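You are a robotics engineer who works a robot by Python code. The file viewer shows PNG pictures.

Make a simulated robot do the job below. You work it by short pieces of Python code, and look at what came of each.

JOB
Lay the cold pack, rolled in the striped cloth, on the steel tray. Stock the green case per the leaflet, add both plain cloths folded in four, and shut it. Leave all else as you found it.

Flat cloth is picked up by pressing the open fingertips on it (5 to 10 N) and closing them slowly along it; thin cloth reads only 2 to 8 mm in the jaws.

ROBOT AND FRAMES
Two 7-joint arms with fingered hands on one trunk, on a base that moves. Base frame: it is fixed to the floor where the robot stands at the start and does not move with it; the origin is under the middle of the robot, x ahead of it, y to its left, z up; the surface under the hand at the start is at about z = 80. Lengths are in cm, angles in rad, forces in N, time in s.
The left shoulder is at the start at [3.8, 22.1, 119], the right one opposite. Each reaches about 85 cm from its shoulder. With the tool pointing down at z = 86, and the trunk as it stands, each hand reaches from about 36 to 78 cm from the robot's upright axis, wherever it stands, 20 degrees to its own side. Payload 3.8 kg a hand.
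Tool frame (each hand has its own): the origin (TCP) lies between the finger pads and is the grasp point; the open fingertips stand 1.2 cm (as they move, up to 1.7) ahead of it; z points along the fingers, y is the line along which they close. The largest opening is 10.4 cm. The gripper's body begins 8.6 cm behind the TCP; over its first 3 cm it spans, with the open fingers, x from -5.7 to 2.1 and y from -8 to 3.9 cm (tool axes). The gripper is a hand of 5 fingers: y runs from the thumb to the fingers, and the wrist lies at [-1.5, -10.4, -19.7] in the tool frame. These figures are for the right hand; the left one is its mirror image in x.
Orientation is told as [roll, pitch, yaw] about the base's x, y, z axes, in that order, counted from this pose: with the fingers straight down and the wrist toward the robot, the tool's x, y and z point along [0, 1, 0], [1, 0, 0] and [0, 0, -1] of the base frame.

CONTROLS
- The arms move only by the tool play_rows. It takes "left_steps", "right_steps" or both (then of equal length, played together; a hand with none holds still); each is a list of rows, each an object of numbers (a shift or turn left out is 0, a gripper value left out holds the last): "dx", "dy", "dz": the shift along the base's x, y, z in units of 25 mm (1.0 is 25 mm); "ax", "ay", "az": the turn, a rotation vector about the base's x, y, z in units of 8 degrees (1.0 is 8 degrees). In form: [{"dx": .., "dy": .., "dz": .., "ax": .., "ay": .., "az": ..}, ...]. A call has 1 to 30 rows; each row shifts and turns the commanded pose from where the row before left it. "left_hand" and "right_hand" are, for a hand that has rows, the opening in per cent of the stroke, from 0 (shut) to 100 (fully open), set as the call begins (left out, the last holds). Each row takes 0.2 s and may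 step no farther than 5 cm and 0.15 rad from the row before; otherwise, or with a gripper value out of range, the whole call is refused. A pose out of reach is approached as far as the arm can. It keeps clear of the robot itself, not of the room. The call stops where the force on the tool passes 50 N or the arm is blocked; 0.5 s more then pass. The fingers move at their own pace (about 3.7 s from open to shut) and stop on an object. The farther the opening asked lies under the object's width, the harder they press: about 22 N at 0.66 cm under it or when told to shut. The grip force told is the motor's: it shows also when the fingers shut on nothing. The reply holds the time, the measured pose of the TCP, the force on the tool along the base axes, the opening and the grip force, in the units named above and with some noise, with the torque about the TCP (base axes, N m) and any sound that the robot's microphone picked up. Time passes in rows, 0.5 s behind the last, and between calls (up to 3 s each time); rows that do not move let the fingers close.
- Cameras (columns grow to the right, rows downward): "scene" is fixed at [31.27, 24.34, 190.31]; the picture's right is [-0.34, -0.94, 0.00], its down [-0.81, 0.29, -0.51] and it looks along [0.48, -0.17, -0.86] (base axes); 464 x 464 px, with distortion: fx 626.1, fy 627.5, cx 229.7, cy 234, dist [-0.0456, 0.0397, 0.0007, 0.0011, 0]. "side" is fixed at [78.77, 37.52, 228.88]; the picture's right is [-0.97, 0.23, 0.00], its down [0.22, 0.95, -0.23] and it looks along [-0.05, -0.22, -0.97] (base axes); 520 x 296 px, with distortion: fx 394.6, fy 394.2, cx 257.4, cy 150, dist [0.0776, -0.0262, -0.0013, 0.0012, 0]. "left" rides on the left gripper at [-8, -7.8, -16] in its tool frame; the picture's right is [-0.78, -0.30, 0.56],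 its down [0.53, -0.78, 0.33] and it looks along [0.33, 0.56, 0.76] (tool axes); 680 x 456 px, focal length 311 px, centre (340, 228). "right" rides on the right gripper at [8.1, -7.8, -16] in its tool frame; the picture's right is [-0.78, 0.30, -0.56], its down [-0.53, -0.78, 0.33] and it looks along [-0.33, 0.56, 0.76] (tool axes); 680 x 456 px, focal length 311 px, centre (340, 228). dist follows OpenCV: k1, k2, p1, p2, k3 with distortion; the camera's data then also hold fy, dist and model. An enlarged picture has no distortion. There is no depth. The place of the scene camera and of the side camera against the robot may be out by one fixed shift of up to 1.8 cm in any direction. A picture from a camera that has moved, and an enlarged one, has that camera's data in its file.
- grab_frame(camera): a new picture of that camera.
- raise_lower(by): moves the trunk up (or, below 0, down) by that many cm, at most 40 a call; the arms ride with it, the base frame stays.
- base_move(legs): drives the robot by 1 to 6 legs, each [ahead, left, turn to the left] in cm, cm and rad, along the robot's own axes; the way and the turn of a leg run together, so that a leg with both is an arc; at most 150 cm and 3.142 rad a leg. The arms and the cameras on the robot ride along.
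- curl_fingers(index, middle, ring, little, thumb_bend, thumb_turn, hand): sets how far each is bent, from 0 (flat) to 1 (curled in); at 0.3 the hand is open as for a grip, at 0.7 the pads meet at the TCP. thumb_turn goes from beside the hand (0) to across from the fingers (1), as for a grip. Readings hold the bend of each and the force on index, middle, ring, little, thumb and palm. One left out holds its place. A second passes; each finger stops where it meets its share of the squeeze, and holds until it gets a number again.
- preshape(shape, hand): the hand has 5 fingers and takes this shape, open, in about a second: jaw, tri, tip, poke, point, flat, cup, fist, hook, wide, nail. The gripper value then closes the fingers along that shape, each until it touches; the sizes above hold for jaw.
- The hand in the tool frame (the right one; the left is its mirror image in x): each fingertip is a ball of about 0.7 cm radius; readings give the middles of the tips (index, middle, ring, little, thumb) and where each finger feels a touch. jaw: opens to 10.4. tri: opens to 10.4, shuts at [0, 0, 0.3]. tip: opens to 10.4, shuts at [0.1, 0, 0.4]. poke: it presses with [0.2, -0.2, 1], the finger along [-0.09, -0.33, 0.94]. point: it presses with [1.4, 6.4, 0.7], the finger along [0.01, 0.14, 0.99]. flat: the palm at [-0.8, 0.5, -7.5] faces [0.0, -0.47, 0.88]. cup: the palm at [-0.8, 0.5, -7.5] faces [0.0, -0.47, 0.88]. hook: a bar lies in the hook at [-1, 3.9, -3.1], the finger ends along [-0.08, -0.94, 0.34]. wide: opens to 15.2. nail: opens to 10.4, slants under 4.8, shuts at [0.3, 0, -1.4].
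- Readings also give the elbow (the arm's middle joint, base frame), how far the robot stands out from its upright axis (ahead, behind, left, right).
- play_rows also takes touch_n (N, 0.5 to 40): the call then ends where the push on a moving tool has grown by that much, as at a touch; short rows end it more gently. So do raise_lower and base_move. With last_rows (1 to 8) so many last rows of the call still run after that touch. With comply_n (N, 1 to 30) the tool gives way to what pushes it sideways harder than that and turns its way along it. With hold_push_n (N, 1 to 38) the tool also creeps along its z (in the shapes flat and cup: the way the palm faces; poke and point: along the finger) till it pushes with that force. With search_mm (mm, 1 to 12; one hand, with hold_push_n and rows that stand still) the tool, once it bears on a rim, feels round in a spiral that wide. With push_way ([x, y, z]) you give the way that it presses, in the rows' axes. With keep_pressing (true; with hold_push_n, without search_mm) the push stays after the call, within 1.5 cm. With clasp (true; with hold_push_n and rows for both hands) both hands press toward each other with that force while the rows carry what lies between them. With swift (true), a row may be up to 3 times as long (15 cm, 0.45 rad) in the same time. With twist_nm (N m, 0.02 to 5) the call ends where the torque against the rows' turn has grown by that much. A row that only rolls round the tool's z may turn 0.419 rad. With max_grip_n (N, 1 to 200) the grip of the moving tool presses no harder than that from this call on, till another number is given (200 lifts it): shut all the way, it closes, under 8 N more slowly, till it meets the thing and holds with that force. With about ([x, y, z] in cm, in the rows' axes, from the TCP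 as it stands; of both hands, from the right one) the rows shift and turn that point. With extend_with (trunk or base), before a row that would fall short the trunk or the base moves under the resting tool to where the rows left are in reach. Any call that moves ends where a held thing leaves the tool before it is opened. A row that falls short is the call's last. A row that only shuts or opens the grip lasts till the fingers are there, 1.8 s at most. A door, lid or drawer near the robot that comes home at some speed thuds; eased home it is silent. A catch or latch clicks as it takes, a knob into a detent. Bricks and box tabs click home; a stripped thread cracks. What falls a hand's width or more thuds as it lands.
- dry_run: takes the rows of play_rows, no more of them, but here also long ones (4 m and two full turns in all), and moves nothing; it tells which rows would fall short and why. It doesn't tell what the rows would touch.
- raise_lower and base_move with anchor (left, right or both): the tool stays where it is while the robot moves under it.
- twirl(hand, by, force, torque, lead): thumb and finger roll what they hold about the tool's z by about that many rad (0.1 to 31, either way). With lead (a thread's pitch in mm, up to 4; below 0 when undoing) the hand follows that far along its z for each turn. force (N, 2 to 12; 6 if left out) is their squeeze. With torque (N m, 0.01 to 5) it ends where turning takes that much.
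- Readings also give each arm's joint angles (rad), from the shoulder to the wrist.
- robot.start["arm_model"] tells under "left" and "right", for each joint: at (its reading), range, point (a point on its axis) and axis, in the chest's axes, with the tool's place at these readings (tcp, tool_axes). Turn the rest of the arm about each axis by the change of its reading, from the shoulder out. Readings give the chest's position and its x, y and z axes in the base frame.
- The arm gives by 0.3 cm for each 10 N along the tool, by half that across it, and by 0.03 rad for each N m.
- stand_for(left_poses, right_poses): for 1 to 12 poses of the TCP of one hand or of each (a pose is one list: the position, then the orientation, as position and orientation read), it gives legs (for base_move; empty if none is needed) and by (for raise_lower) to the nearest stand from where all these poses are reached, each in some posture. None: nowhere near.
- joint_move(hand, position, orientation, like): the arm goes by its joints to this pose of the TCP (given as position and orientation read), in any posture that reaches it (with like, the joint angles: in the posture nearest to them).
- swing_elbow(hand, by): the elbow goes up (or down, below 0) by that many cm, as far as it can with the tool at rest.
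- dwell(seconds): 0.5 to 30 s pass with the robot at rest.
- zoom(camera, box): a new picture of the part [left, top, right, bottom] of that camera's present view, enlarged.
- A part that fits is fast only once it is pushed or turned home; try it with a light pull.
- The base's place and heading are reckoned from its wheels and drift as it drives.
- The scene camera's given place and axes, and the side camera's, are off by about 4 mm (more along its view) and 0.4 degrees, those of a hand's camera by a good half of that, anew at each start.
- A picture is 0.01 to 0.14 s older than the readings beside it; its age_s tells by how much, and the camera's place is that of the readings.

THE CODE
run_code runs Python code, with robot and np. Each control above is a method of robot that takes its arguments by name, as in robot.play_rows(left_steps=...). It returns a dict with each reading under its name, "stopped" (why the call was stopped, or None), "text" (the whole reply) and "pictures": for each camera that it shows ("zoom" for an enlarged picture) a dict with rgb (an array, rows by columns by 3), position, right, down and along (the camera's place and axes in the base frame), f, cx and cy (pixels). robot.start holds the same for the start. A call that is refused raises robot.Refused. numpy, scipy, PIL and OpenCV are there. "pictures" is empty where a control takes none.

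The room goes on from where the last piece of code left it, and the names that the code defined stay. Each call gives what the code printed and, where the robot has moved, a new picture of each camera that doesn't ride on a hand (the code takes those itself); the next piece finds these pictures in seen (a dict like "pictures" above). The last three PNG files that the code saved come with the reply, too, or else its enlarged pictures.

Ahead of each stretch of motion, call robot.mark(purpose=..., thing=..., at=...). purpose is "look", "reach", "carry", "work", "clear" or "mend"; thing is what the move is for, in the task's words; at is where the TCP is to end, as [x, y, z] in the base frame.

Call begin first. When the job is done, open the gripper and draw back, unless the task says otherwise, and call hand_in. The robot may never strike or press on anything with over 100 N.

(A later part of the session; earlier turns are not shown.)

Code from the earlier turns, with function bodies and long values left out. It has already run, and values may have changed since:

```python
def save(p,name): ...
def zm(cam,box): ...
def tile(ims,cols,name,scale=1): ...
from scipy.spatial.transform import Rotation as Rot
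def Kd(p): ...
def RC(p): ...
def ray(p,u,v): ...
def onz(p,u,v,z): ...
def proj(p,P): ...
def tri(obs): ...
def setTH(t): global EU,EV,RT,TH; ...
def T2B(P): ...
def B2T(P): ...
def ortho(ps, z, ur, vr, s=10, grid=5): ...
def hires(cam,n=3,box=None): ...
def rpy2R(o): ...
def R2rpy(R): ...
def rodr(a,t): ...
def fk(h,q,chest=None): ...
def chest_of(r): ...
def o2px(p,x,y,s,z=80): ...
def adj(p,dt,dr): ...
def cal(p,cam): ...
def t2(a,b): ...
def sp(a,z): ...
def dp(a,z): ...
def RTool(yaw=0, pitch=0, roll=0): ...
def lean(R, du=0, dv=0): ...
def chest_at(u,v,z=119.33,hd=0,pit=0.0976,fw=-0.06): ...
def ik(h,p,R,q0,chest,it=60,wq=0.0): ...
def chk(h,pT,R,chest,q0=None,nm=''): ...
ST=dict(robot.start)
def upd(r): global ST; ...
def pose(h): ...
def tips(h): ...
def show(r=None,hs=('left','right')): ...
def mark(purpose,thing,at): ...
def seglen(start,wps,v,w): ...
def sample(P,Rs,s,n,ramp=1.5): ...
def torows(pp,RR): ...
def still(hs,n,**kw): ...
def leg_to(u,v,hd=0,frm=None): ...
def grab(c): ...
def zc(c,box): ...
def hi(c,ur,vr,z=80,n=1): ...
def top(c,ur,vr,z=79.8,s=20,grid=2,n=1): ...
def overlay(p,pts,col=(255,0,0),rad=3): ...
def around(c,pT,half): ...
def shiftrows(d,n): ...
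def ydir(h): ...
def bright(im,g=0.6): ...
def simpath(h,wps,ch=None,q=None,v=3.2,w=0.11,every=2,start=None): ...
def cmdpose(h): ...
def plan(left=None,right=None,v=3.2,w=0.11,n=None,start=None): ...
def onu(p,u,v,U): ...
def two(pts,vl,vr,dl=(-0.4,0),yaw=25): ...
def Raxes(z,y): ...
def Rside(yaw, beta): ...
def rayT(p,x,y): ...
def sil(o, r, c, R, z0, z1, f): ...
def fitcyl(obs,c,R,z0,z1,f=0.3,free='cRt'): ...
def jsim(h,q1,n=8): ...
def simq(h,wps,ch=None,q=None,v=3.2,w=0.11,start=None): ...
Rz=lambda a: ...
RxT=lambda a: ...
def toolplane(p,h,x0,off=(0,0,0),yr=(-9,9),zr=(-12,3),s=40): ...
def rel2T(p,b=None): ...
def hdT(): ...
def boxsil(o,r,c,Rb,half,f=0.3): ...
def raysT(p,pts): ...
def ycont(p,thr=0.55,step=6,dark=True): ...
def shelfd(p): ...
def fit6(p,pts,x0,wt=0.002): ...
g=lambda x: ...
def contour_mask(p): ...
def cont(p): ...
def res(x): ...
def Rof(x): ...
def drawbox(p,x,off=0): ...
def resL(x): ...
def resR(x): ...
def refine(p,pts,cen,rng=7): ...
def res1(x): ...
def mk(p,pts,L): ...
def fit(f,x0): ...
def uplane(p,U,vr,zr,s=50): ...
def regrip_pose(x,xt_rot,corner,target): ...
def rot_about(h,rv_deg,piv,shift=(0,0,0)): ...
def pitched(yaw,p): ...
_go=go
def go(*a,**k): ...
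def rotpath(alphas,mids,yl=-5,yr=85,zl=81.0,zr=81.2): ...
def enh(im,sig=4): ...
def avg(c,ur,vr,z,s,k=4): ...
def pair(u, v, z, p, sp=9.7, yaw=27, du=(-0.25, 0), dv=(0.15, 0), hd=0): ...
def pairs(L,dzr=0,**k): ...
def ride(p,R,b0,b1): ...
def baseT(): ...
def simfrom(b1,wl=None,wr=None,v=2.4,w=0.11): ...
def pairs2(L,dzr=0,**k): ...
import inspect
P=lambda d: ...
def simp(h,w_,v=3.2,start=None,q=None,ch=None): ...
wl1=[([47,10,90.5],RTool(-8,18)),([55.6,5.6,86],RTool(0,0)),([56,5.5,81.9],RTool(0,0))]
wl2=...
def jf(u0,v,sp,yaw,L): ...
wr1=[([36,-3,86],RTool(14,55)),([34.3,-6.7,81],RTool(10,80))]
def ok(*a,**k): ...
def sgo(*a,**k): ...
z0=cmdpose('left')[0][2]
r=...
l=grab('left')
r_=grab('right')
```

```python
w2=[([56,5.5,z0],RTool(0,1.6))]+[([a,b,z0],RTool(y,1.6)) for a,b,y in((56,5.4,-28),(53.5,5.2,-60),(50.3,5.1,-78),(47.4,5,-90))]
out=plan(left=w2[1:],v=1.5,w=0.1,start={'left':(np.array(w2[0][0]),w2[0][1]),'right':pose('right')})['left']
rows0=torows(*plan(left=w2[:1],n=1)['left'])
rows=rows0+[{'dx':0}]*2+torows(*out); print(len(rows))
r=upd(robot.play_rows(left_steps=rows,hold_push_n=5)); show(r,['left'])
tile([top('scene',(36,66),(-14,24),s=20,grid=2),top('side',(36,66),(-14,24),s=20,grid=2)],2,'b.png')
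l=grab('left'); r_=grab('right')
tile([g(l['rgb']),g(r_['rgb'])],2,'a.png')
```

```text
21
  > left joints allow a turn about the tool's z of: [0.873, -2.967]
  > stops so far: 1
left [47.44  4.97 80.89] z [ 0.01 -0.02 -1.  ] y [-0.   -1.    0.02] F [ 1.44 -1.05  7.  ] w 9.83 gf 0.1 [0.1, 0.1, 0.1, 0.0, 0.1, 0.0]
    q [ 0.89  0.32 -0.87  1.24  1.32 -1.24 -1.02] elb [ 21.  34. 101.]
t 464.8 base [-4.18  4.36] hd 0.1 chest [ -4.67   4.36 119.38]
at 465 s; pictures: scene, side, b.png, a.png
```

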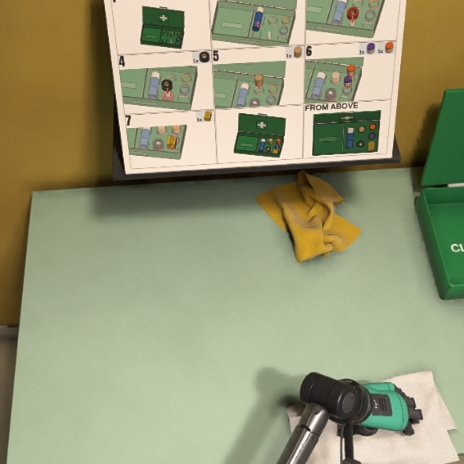

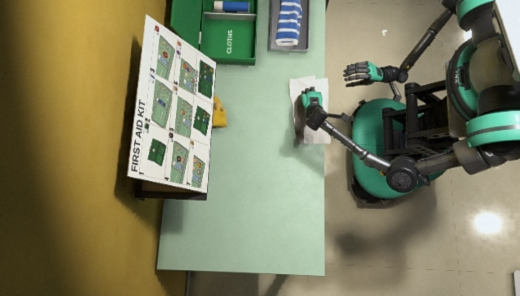

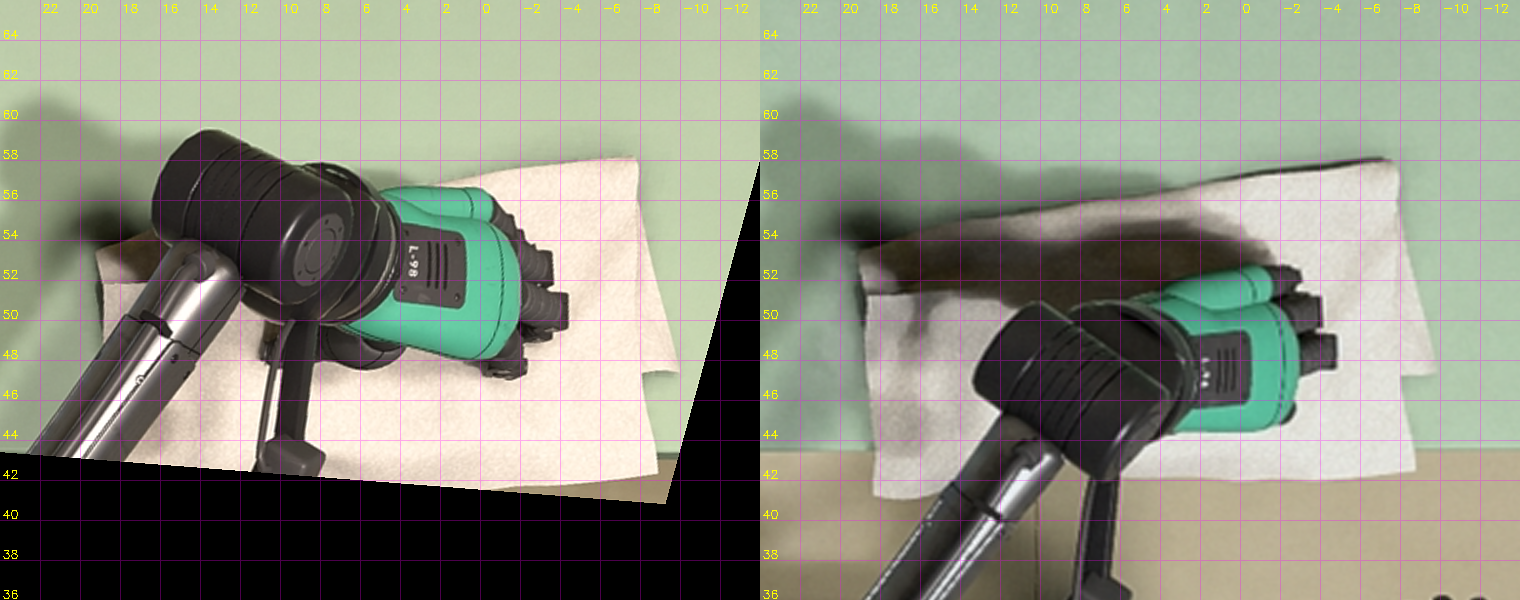

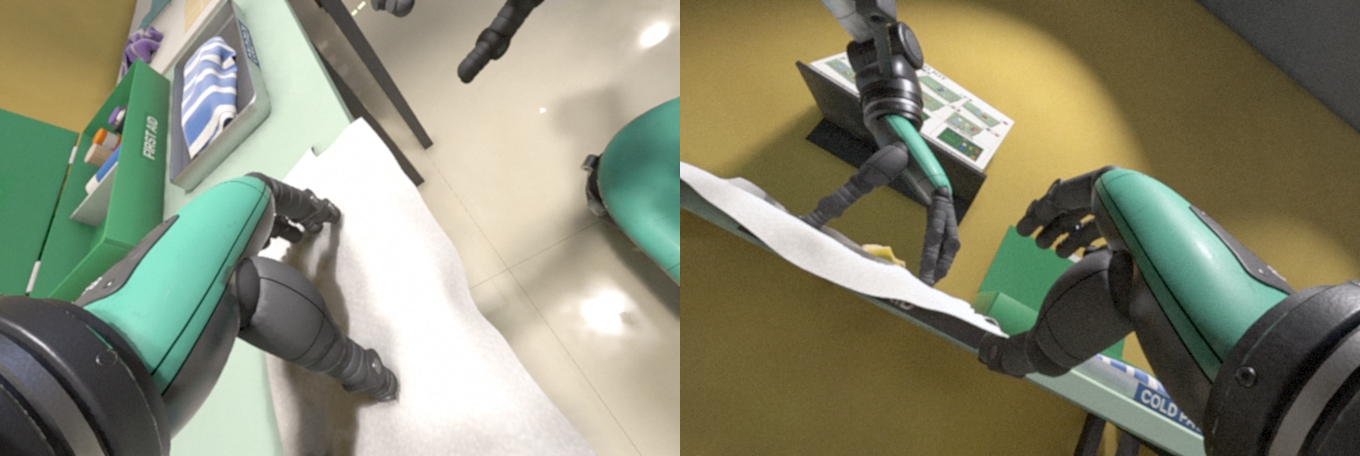

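```python
z0=cmdpose('left')[0][2]
r=go(left=[([45.9,5,z0],RTool(-93.5,1.6))],n=4,hold_push_n=4)
tile([top('side',(36,62),(-14,24),s=24,grid=2)],1,'b.png')
a=zc('right',[0,140,240,300]); b=zc('right',[160,220,400,380])
tile([g(a['rgb']),g(b['rgb'])],2,'a.png')
```

```text
> left joints allow a turn about the tool's z of: [1.047, -2.967]
  > stops so far: 1
left [45.88  5.09 80.89] z [-0.01 -0.03 -1.  ] y [-0.06 -1.    0.03] F [1.24 0.03 3.6 ] w 10.12 gf 0.1 [0.1, 0.0, 0.0, 0.0, 0.0, 0.0]
    q [ 0.88  0.34 -0.88  1.28  1.34 -1.28 -1.05] elb [ 21.  34. 100.]
t 466.2 base [-4.18  4.36] hd 0.1 chest [ -4.63   4.37 119.38]
at 467 s; pictures: scene, side, b.png, a.png
```

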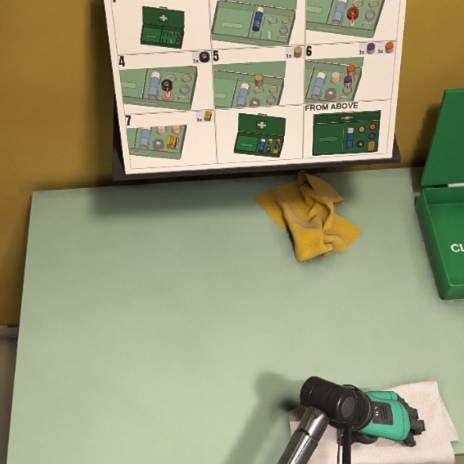

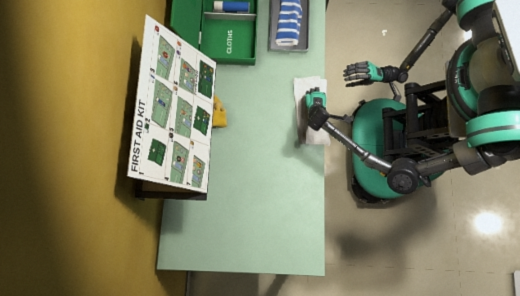

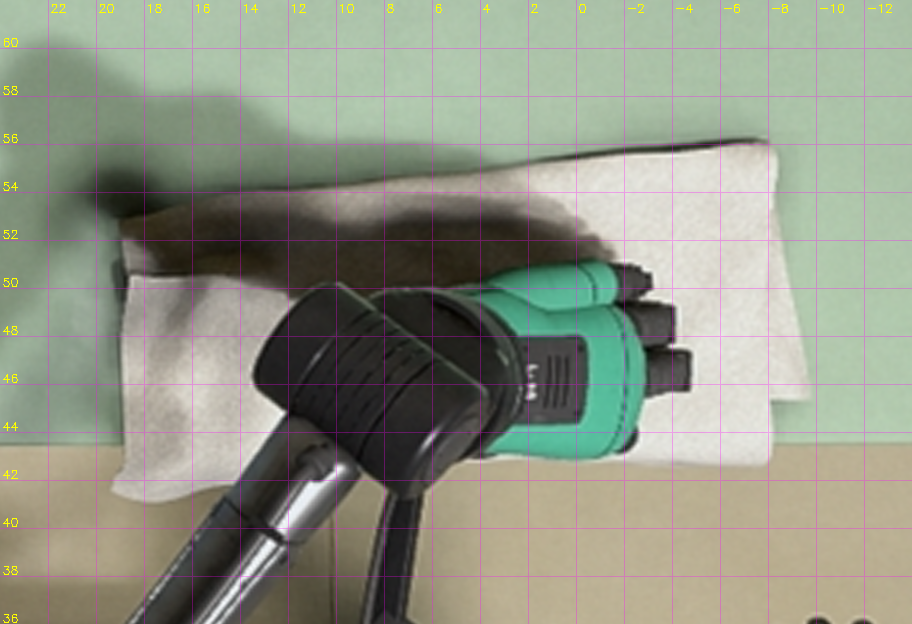

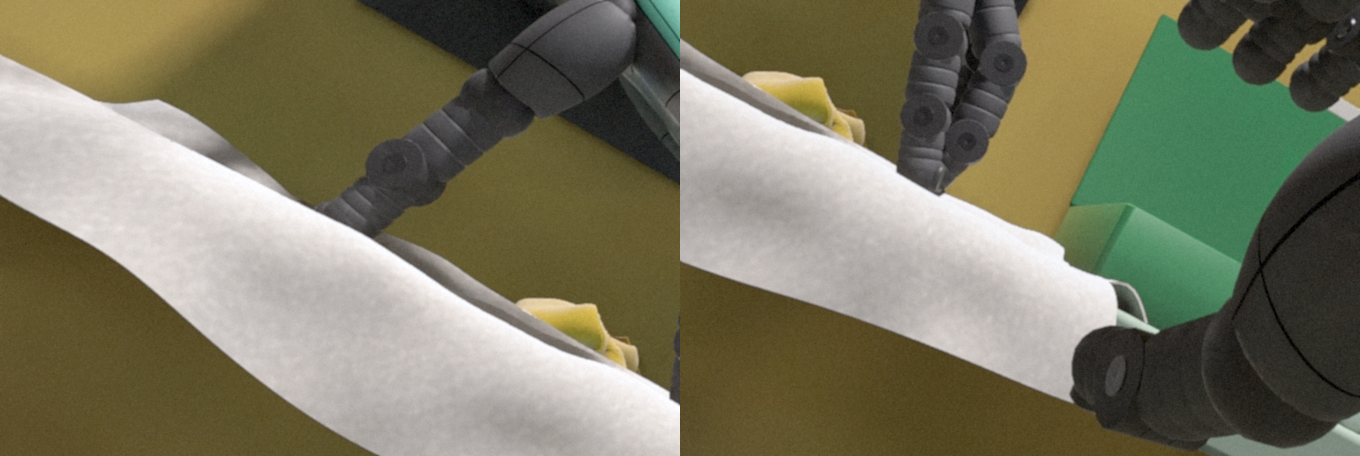

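```python
z0=cmdpose('left')[0][2]
r=go(left=[([47.0,5,z0],RTool(-93.5,1.6))],n=3,hold_push_n=4)
tile([top('side',(36,62),(-14,24),s=24,grid=2)],1,'b.png')
a=zc('right',[0,140,240,300]); b=zc('right',[160,220,400,380]); l=grab('left')
tile([g(a['rgb']),g(b['rgb']),g(l['rgb'])],2,'a.png')
```

```text
> left joints allow a turn about the tool's z of: [0.873, -2.967]
  > stops so far: 1
left [46.86  4.94 80.95] z [-0.   -0.03 -1.  ] y [-0.05 -1.    0.03] F [-0.66  0.13  4.8 ] w 9.49 gf 0.0 [0.0, 0.1, 0.0, 0.0, 0.0, 0.0]
    q [ 0.9   0.32 -0.87  1.23  1.34 -1.28 -1.07] elb [ 21.  33. 101.]
t 470.1 base [-4.19  4.35] hd 0.1 chest [ -4.67   4.38 119.39]
at 471 s; pictures: scene, side, b.png, a.png
```

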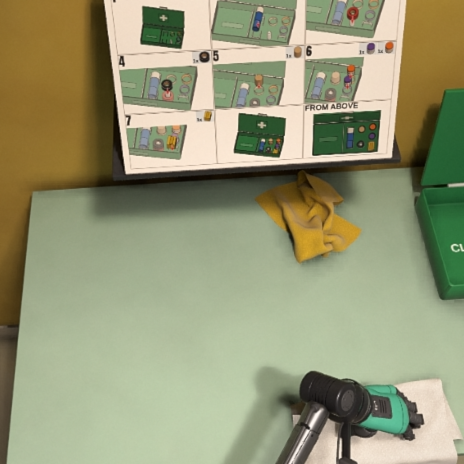

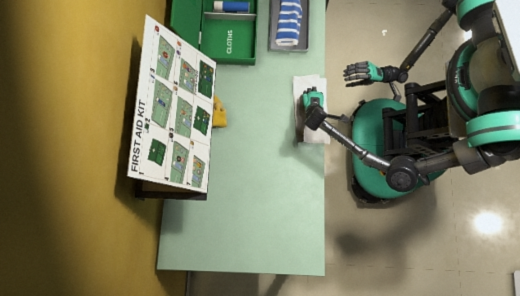

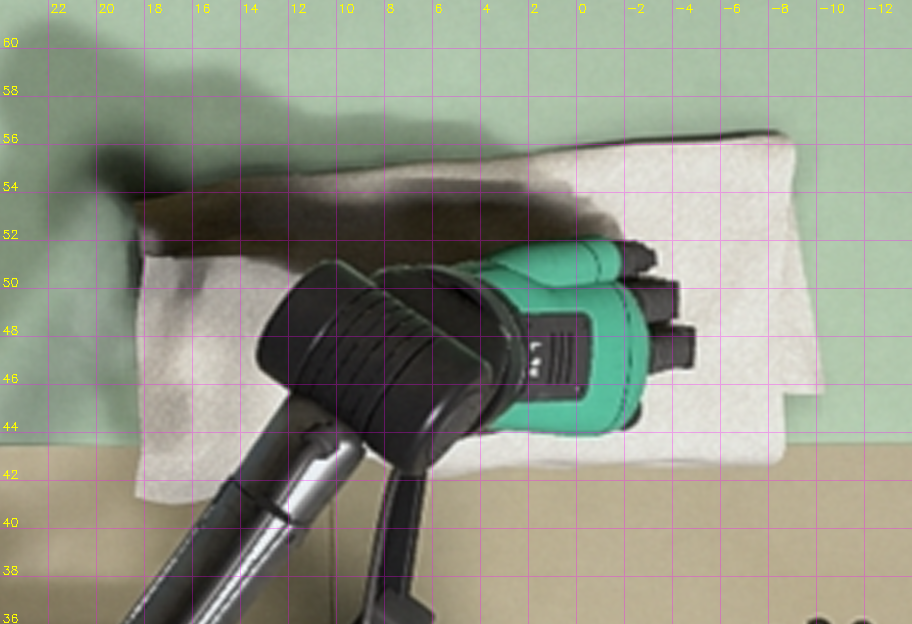

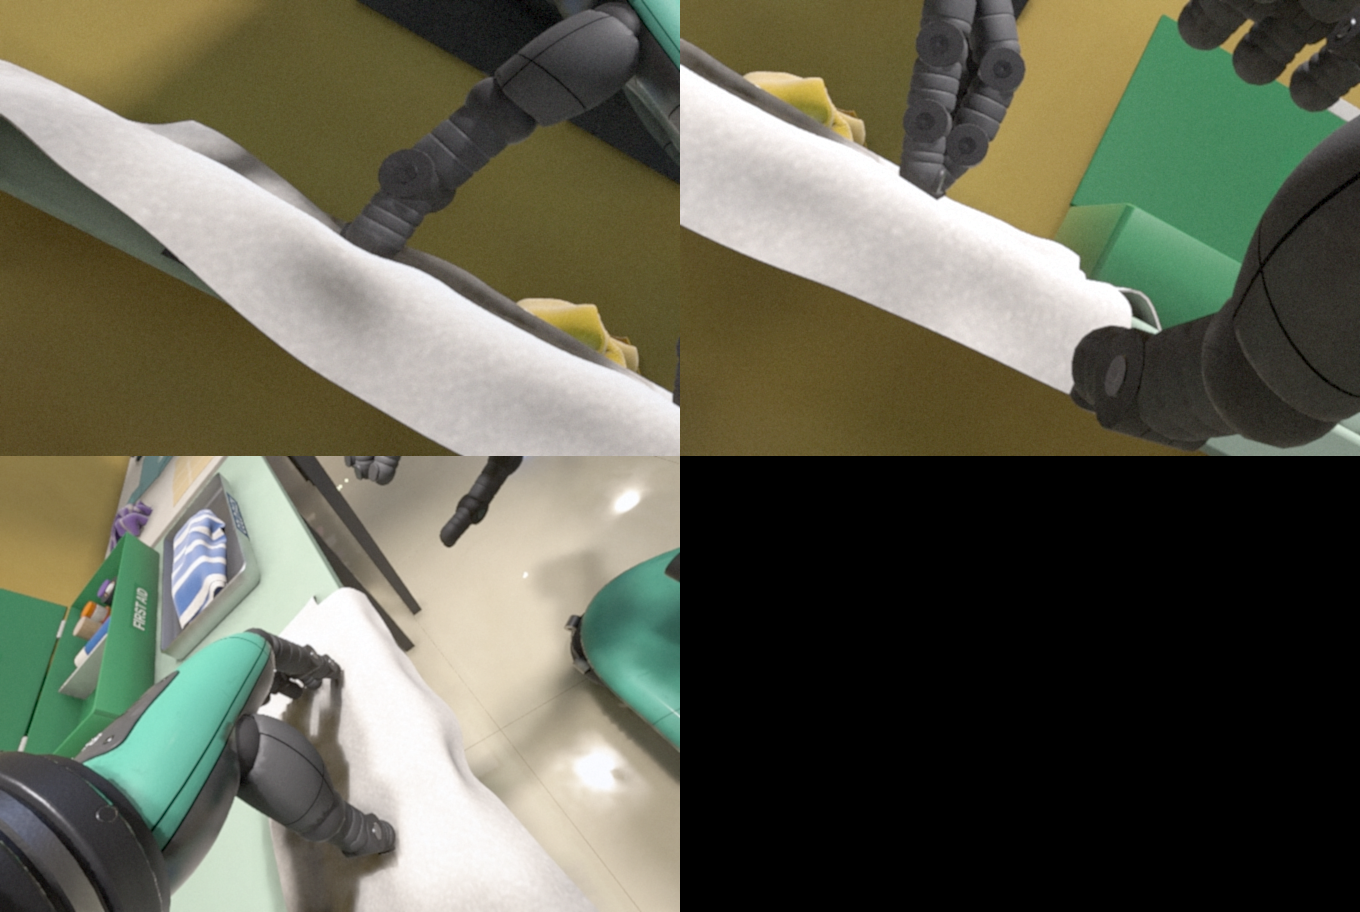

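```python
z0=cmdpose('left')[0][2]
r=go(left=[([48.6,5.1,z0],RTool(-85.5,1.6))],n=5,hold_push_n=4)
tile([top('side',(36,62),(-14,24),s=24,grid=2)],1,'b.png')
a=zc('right',[0,140,240,300]); b=zc('right',[160,220,400,380]); l=grab('left')
tile([g(a['rgb']),g(b['rgb']),g(l['rgb'])],2,'a.png')
```

```text
> left joints allow a turn about the tool's z of: [0.873, -2.967]
  > stops so far: 1
left [48.61  5.12 80.85] z [ 0.   -0.03 -1.  ] y [ 0.08 -1.    0.03] F [-0.25  0.14  4.3 ] w 9.27 gf 0.1 [0.0, 0.0, 0.0, 0.0, 0.0, 0.0]
    q [ 0.9   0.31 -0.86  1.22  1.29 -1.22 -0.97] elb [ 21.  33. 101.]
t 474.4 base [-4.18  4.36] hd 0.1 chest [ -4.65   4.38 119.39]
at 475 s; pictures: scene, side, b.png, a.png
```

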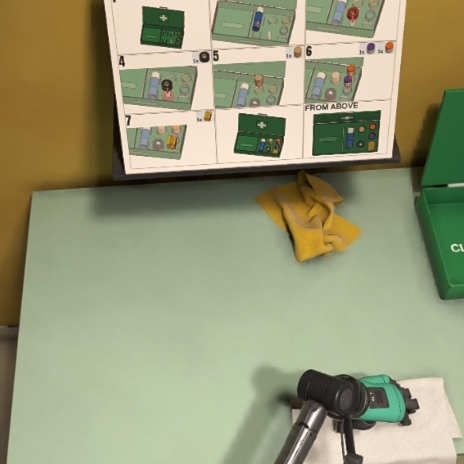

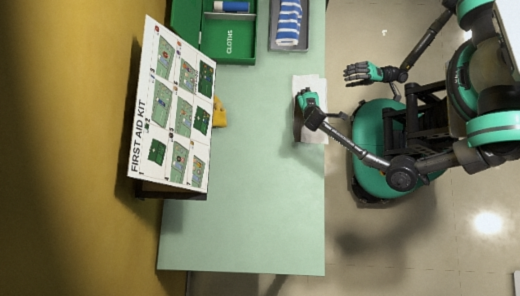

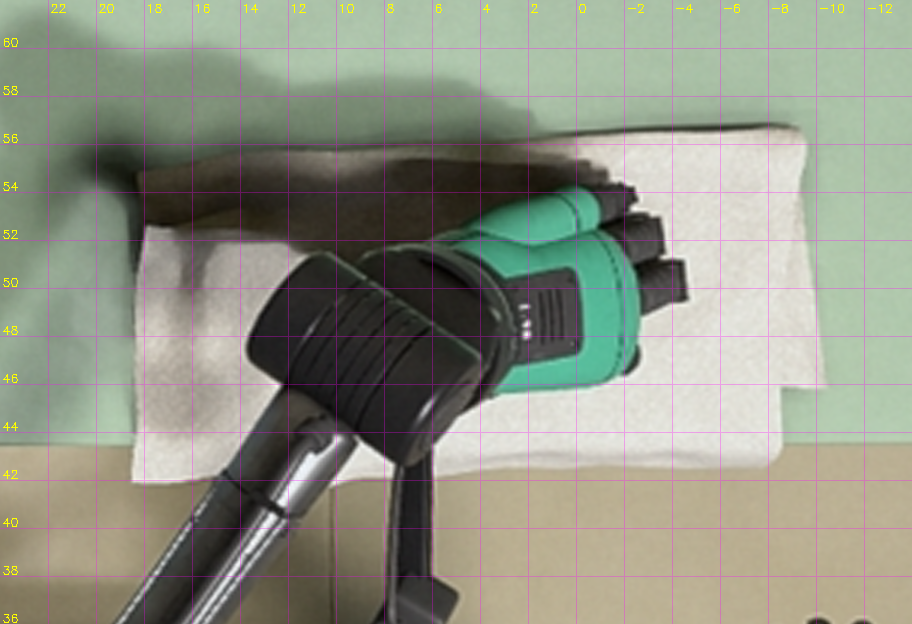

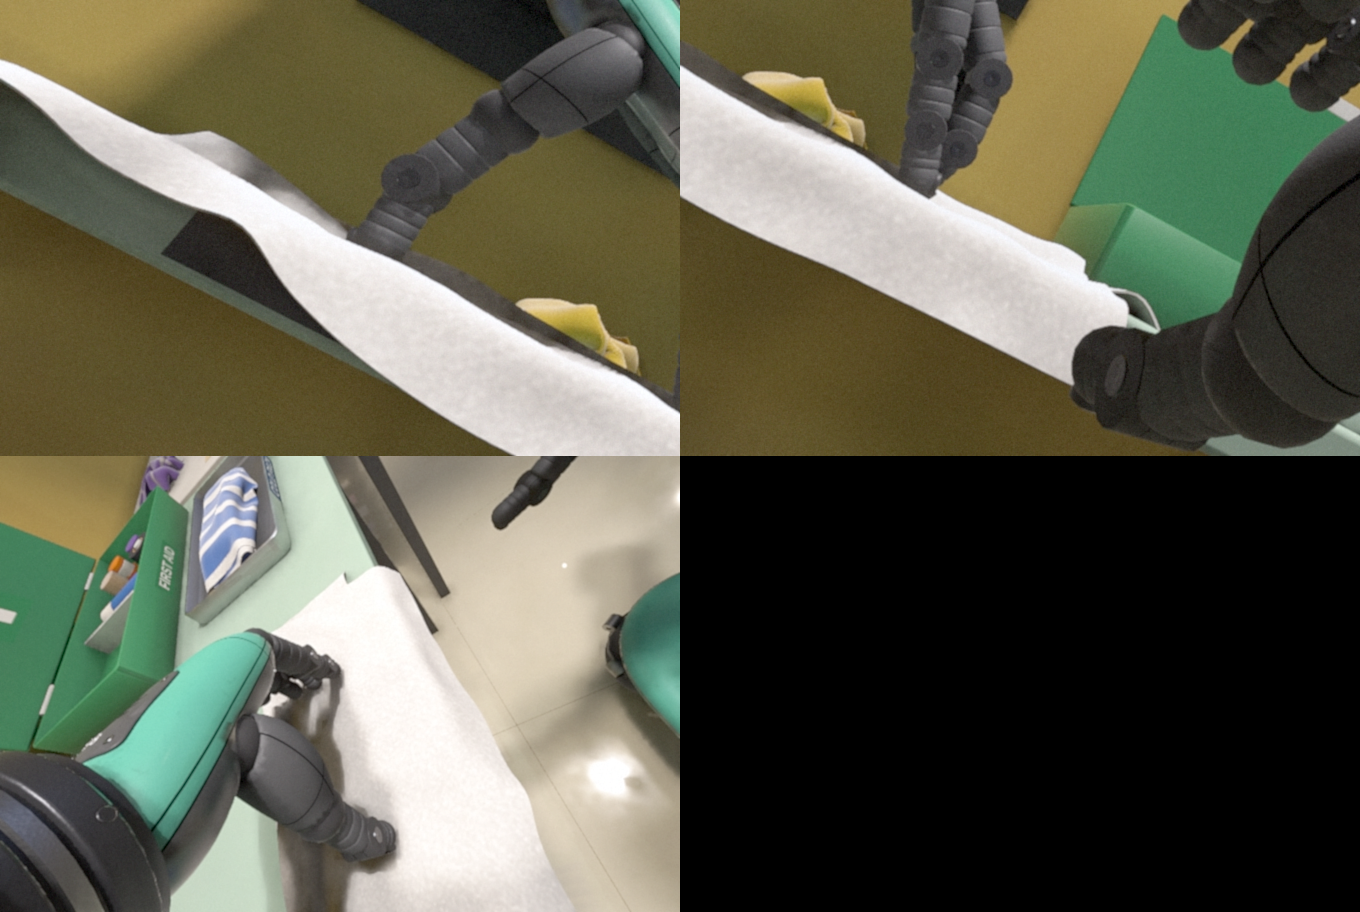

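```python
print(tips('left')); print(ST['text'])
p=grab('right')
tile([uplane(p,42.9,(-12,16),(74,84),s=45)],1,'a.png')
```

```text
[[48.46 -0.65 80.75]
 [50.19 -0.61 80.61]
 [51.84 -0.61 81.05]
 [53.37 -0.07 82.86]
 [48.1  10.66 80.62]]
clock: 474.4
left_position: [48.2, -8.13, 80.85]
left_orientation: [-0.001, -0.026, -1.764]
left_contact_force: [-0.2, 0.2, 4.3]
left_ft_torque: [0.25, 0.03, 0.0]
left_grip_width: 9.27
left_grip_force: 0.1
left_shape: jaw
left_bend: [0.31, 0.3, 0.31, 0.31, 0.38, 0.97]
left_finger forces: [0.0, 0.0, 0.0, 0.0, 0.0, 0.0]
left_fingertips: [[-0.61, 5.73, 0.25], [1.12, 5.83, 0.39], [2.77, 5.97, -0.05], [4.33, 5.6, -1.87], [-0.07, -5.57, 0.09]]
left_joint angles: [0.897, 0.311, -0.86, 1.215, 1.293, -1.215, -0.969]
left_elbow: [29.3, 26.41, 100.59]
right_position: [31.75, -14.87, 82.81]
right_orientation: [-0.009, -1.29, -0.072]
right_contact_force: [0.2, 0.2, 0.2]
right_ft_torque: [-0.02, 0.02, -0.03]
right_grip_width: 6.7
right_grip_force: 0.0
right_shape: jaw
right_bend: [0.44, 0.44, 0.44, 0.45, 0.45, 0.99]
right_finger forces: [0.0, 0.1, 0.1, 0.0, 0.0, 0.0]
right_fingertips: [[0.61, 4.07, 0.42], [-1.19, 4.1, 0.42], [-2.83, 4.04, 0.04], [-4.25, 4.18, -1.22], [0.05, -4.09, 0.29]]
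right_joint angles: [-0.113, 0.668, -0.895, 1.787, -2.1, -1.084, 2.368]
right_elbow: [-12.9, -31.69, 94.8]
left joints allow a turn about the tool's z of: [0.873, -2.967]
trunk travel left (down, up): [-26.5, 19.1]
robot x, y, heading: [-2.86, 5.32, -0.271]
stands out: [60.0, 34.0, 37.0, 46.0]
chest position: [-3.3, 5.47, 119.39]
chest axes: [[0.9588, -0.2673, -0.0965], [0.2685, 0.9633, 0.0001], [0.0929, -0.026, 0.9953]]
stops so far: 1
at 477 s; pictures: a.png
```

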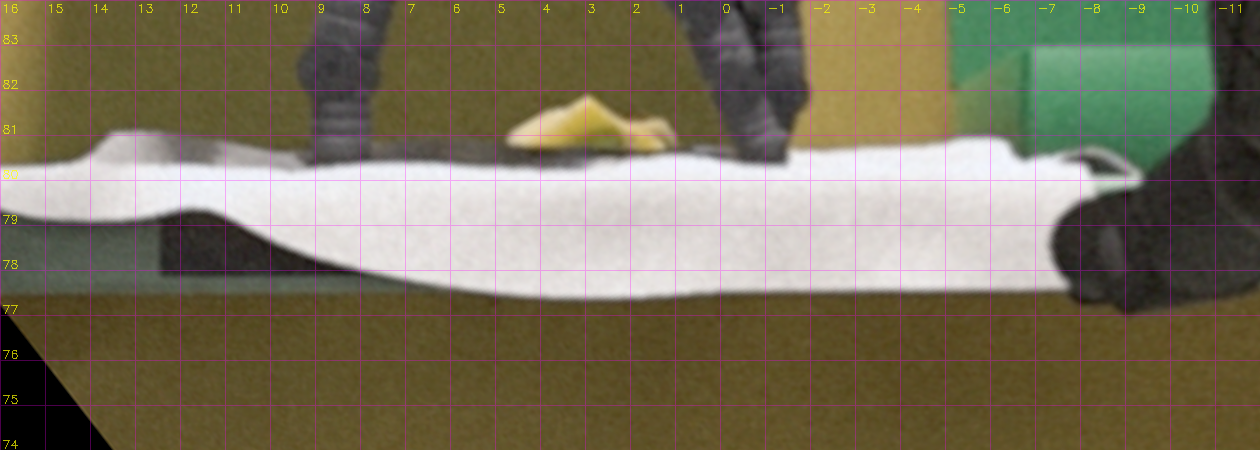

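```python
p0,_=cmdpose('left'); z0=p0[2]
r=go(left=[(p0,RTool(-85.5,-0.4))],n=1,hold=3,hold_push_n=6)
tq=B2T(ST['left_ft_torque']); F=B2T(ST['left_contact_force']); print('arm',tq[0]/F[2]*100)
if abs(tq[0]/F[2]*100)<4.2:
    z0=cmdpose('left')[0][2]
    r=go(left=[([49.3,5.1,z0],RTool(-80,-0.4))],n=4,hold_push_n=6)
    print(ST['left_ft_torque'])
tile([top('side',(36,62),(-14,24),s=24,grid=2)],1,'b.png')
tile([uplane(grab('right'),42.9,(-12,16),(74,84),s=45)],1,'a.png')
```

```text
> left joints allow a turn about the tool's z of: [0.698, -2.967]
  > stops so far: 1
left [48.69  5.1  80.87] z [ 0.01 -0.01 -1.  ] y [ 0.08 -1.    0.01] F [0.51 0.77 5.9 ] w 9.49 gf 0.0 [0.1, 0.0, 0.0, 0.0, 0.0, 0.0]
    q [ 0.9   0.31 -0.87  1.22  1.28 -1.22 -0.96] elb [ 21.  33. 101.]
t 480.3 base [-4.18  4.36] hd 0.1 chest [ -4.65   4.4  119.39]
arm -5.706335731231869
at 481 s; pictures: scene, side, b.png, a.png
```

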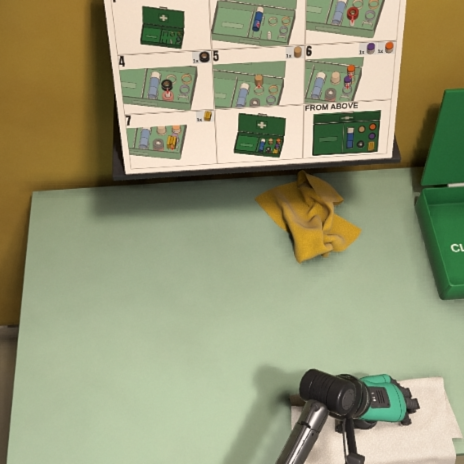

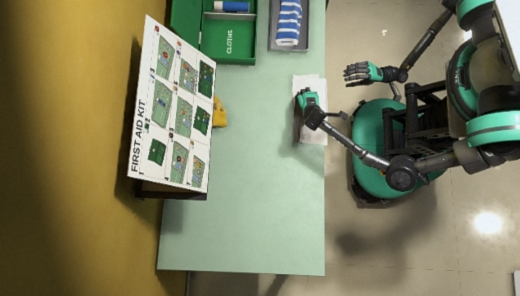

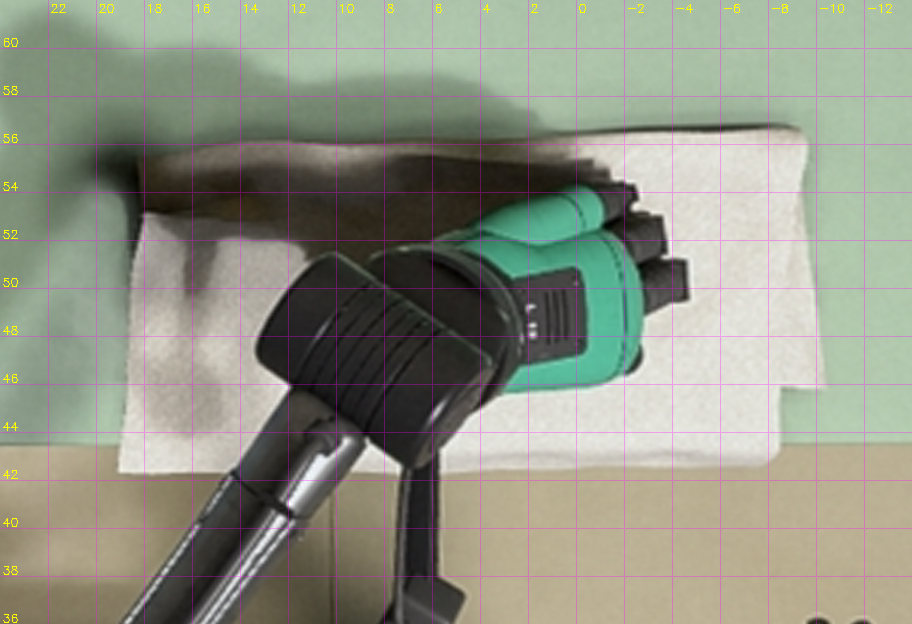

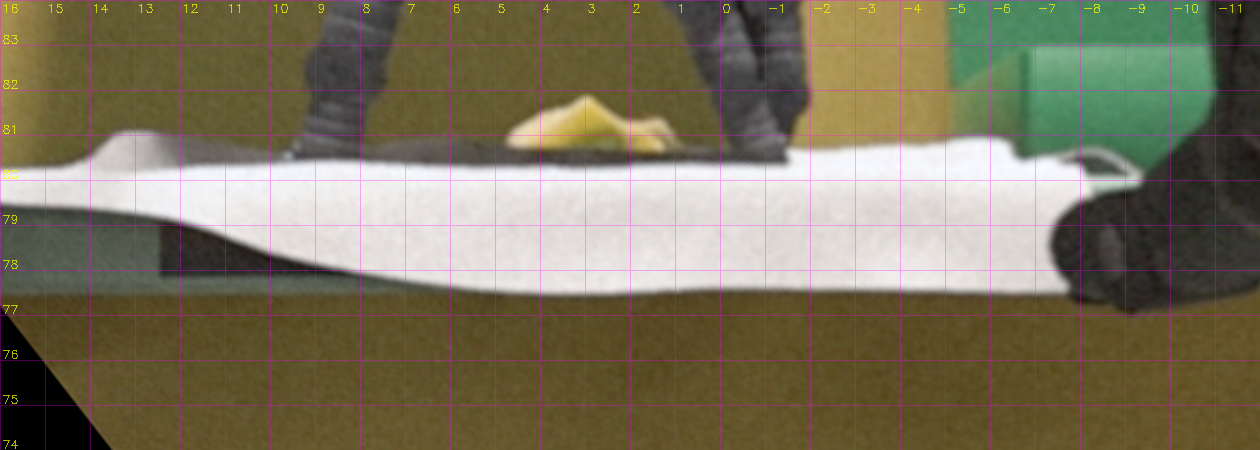

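```python
def tilt_rows(h,deg):
    p,R=pose(h); ax=R[:,0]   # about the tool's x; sign so that +deg lifts the finger side
    rv=ax*deg/8.; test=Rot.from_rotvec(ax*0.01).as_matrix()@R
    if test[2,1]<R[2,1]: rv=-rv
    return [dict(ax=float(rv[0]),ay=float(rv[1]),az=float(rv[2]))]
def arm(h):
    p,R=pose(h); tq=np.array(ST[h+'_ft_torque']); F=np.array(ST[h+'_contact_force'])
    return float(tq@R[:,0]/(F@R[:,2])*100), F[2]   # tool-y of the centre of pressure
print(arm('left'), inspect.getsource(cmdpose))
r=upd(robot.play_rows(left_steps=tilt_rows('left',0.9)+[{'dx':0}]*2,hold_push_n=6)); show(r,['left']); print(arm('left'))
if abs(arm('left')[0])<4.2:
    d=T2B([0.5,0,0])/2.5/4
    r=upd(robot.play_rows(left_steps=[dict(dx=float(d[0]),dy=float(d[1]),az=6.5/8/4)]*4,hold_push_n=6)); show(r,['left']); print(arm('left'))
tile([top('side',(36,62),(-14,24),s=24,grid=2)],1,'b.png')
tile([uplane(grab('right'),42.9,(-12,16),(74,84),s=45)],1,'a.png')
```

```text
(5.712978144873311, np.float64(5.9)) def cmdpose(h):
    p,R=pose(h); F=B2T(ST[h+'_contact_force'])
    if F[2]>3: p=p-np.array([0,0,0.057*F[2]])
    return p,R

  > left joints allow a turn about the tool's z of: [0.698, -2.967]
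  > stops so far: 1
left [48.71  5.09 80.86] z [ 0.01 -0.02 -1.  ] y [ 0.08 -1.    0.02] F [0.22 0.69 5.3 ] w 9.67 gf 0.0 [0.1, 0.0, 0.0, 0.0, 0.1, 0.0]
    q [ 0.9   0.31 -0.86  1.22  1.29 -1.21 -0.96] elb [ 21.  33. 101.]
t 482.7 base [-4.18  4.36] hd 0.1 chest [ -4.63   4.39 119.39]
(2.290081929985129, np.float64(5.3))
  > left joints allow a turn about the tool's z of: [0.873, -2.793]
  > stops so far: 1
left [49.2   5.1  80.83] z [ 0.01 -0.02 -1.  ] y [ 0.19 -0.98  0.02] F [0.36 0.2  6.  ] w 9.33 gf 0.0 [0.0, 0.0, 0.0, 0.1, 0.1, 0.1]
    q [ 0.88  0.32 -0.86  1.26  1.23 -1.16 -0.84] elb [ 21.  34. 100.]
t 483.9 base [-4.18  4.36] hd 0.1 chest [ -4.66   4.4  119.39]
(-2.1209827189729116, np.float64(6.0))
at 485 s; pictures: scene, side, b.png, a.png
```

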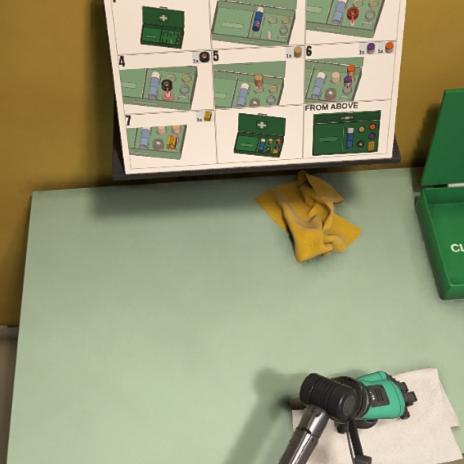

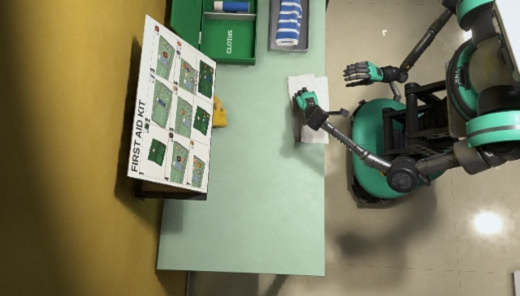

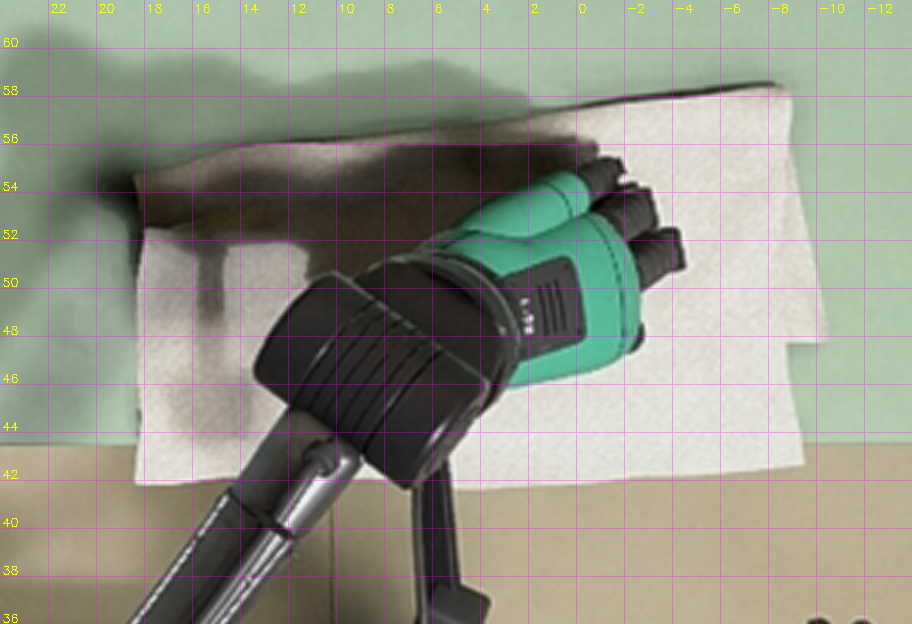

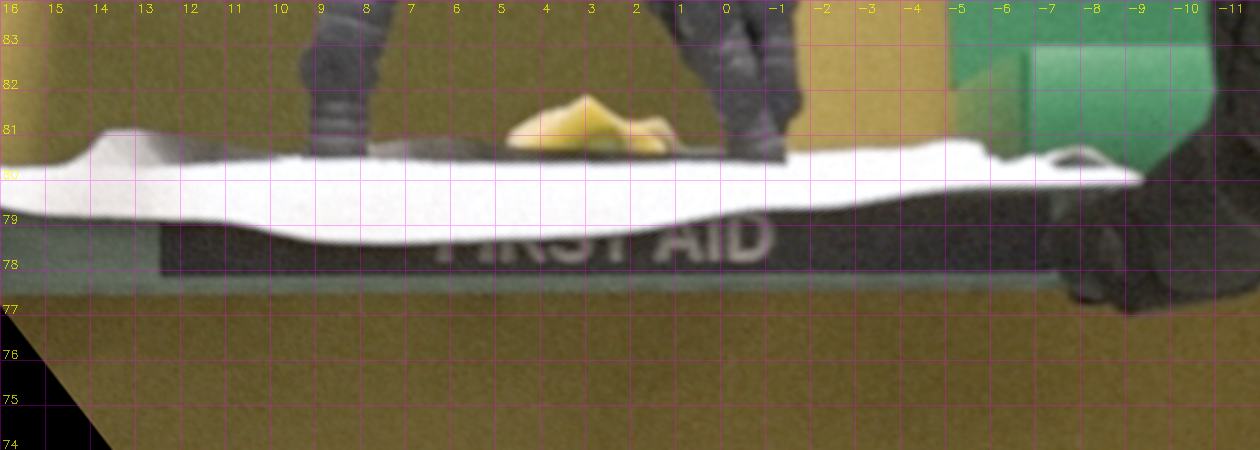

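```python
d=T2B([-0.68,0,0])/2.5/3
r=upd(robot.play_rows(left_steps=[dict(dx=float(d[0]),dy=float(d[1]),az=-1.6/8/3)]*3,hold_push_n=6)); show(r,['left']); print(arm('left'))
tile([top('side',(36,62),(-14,24),s=24,grid=2)],1,'b.png')
tile([uplane(grab('right'),42.0,(-12,16),(74,84),s=45)],1,'a.png')
```

```text
> left joints allow a turn about the tool's z of: [0.873, -2.793]
  > stops so far: 1
left [48.63  5.11 80.81] z [ 0.01 -0.02 -1.  ] y [ 0.16 -0.99  0.02] F [1.13 0.42 5.1 ] w 9.3 gf 0.1 [0.0, 0.1, 0.1, 0.0, 0.0, 0.0]
    q [ 0.87  0.33 -0.86  1.28  1.23 -1.17 -0.85] elb [ 21.  34. 100.]
t 487.7 base [-4.18  4.36] hd 0.1 chest [ -4.62   4.4  119.39]
(-0.7112184230997104, np.float64(5.1))
at 488 s; pictures: scene, side, b.png, a.png
```

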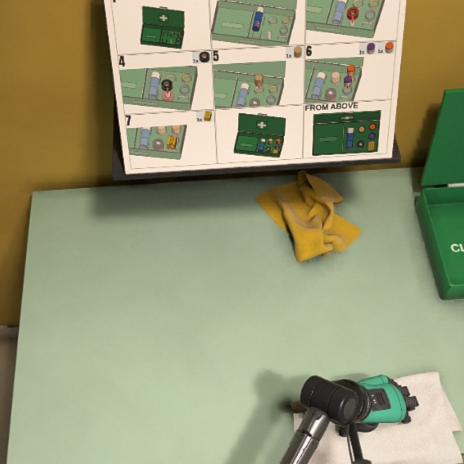

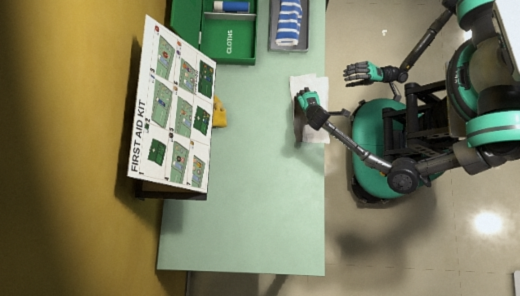

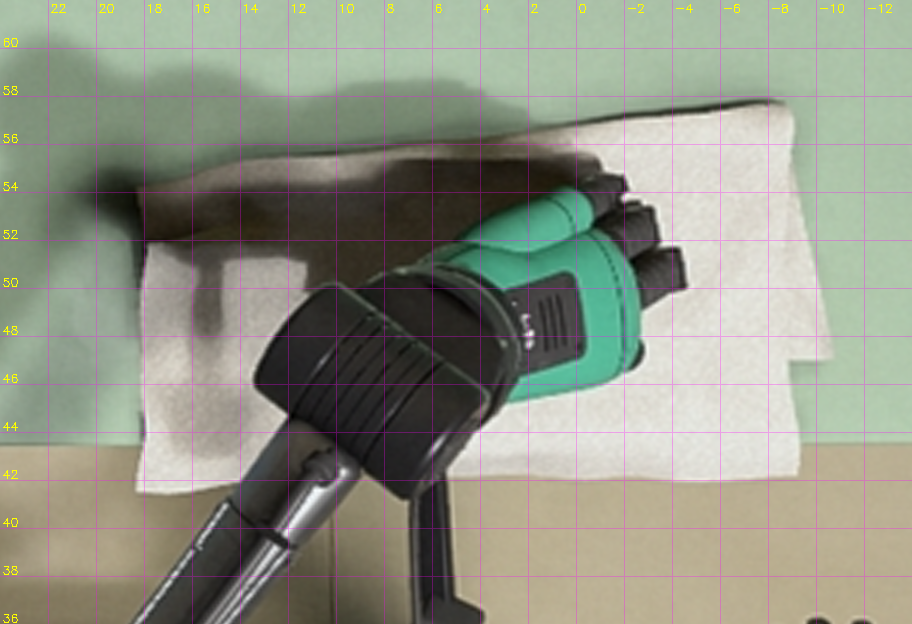

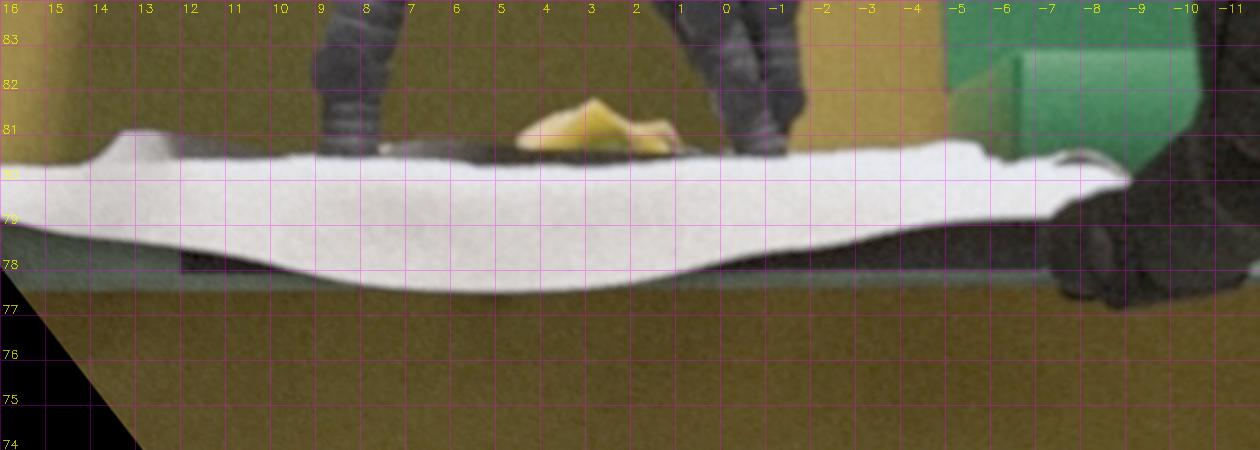

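```python
wr=[([38,-6.7,81.6],RTool(18,78)),([41.8,-7.1,81.0],RTool(20,80))]
if ok(right=wr,v=1.3):
    mark('mend','white cloth',[41.8,-7.1,81])
    r=go(right=wr,v=1.3,right_hand=48,touch_n=5)
    print(tips('right'))
    tile([top('side',(34,50),(-16,2),s=40,grid=1)],1,'b.png')
    a=zc('right',[220,200,460,400]); b=around('left',[42,-7,80],6)
    tile([g(a['rgb']),b['rgb']],2,'a.png')
```

```text
8 rows; ['every row is in reach']
  > right joints allow a turn about the tool's z of: [0.873, -2.793]
  > stops so far: 1
right [41.77 -7.1  81.  ] z [ 0.92  0.34 -0.18] y [0.17 0.06 0.98] F [ 0.12 -0.07  0.  ] w 5.02 gf 0.0 [0.1, 0.0, 0.0, 0.0, 0.0, 0.0]
    q [ 0.17  0.64 -0.97  1.45 -2.23 -1.12  2.75] elb [  3. -33.  94.]
t 494.0 base [-4.18  4.36] hd 0.1 chest [ -4.64   4.4  119.39]
[[ 42.4   -6.21  83.97]
 [ 43.1   -7.85  84.09]
 [ 43.3   -9.52  84.22]
 [ 42.77 -11.24  84.7 ]
 [ 41.57  -7.15  77.63]]
at 495 s; pictures: scene, side, b.png, a.png
```

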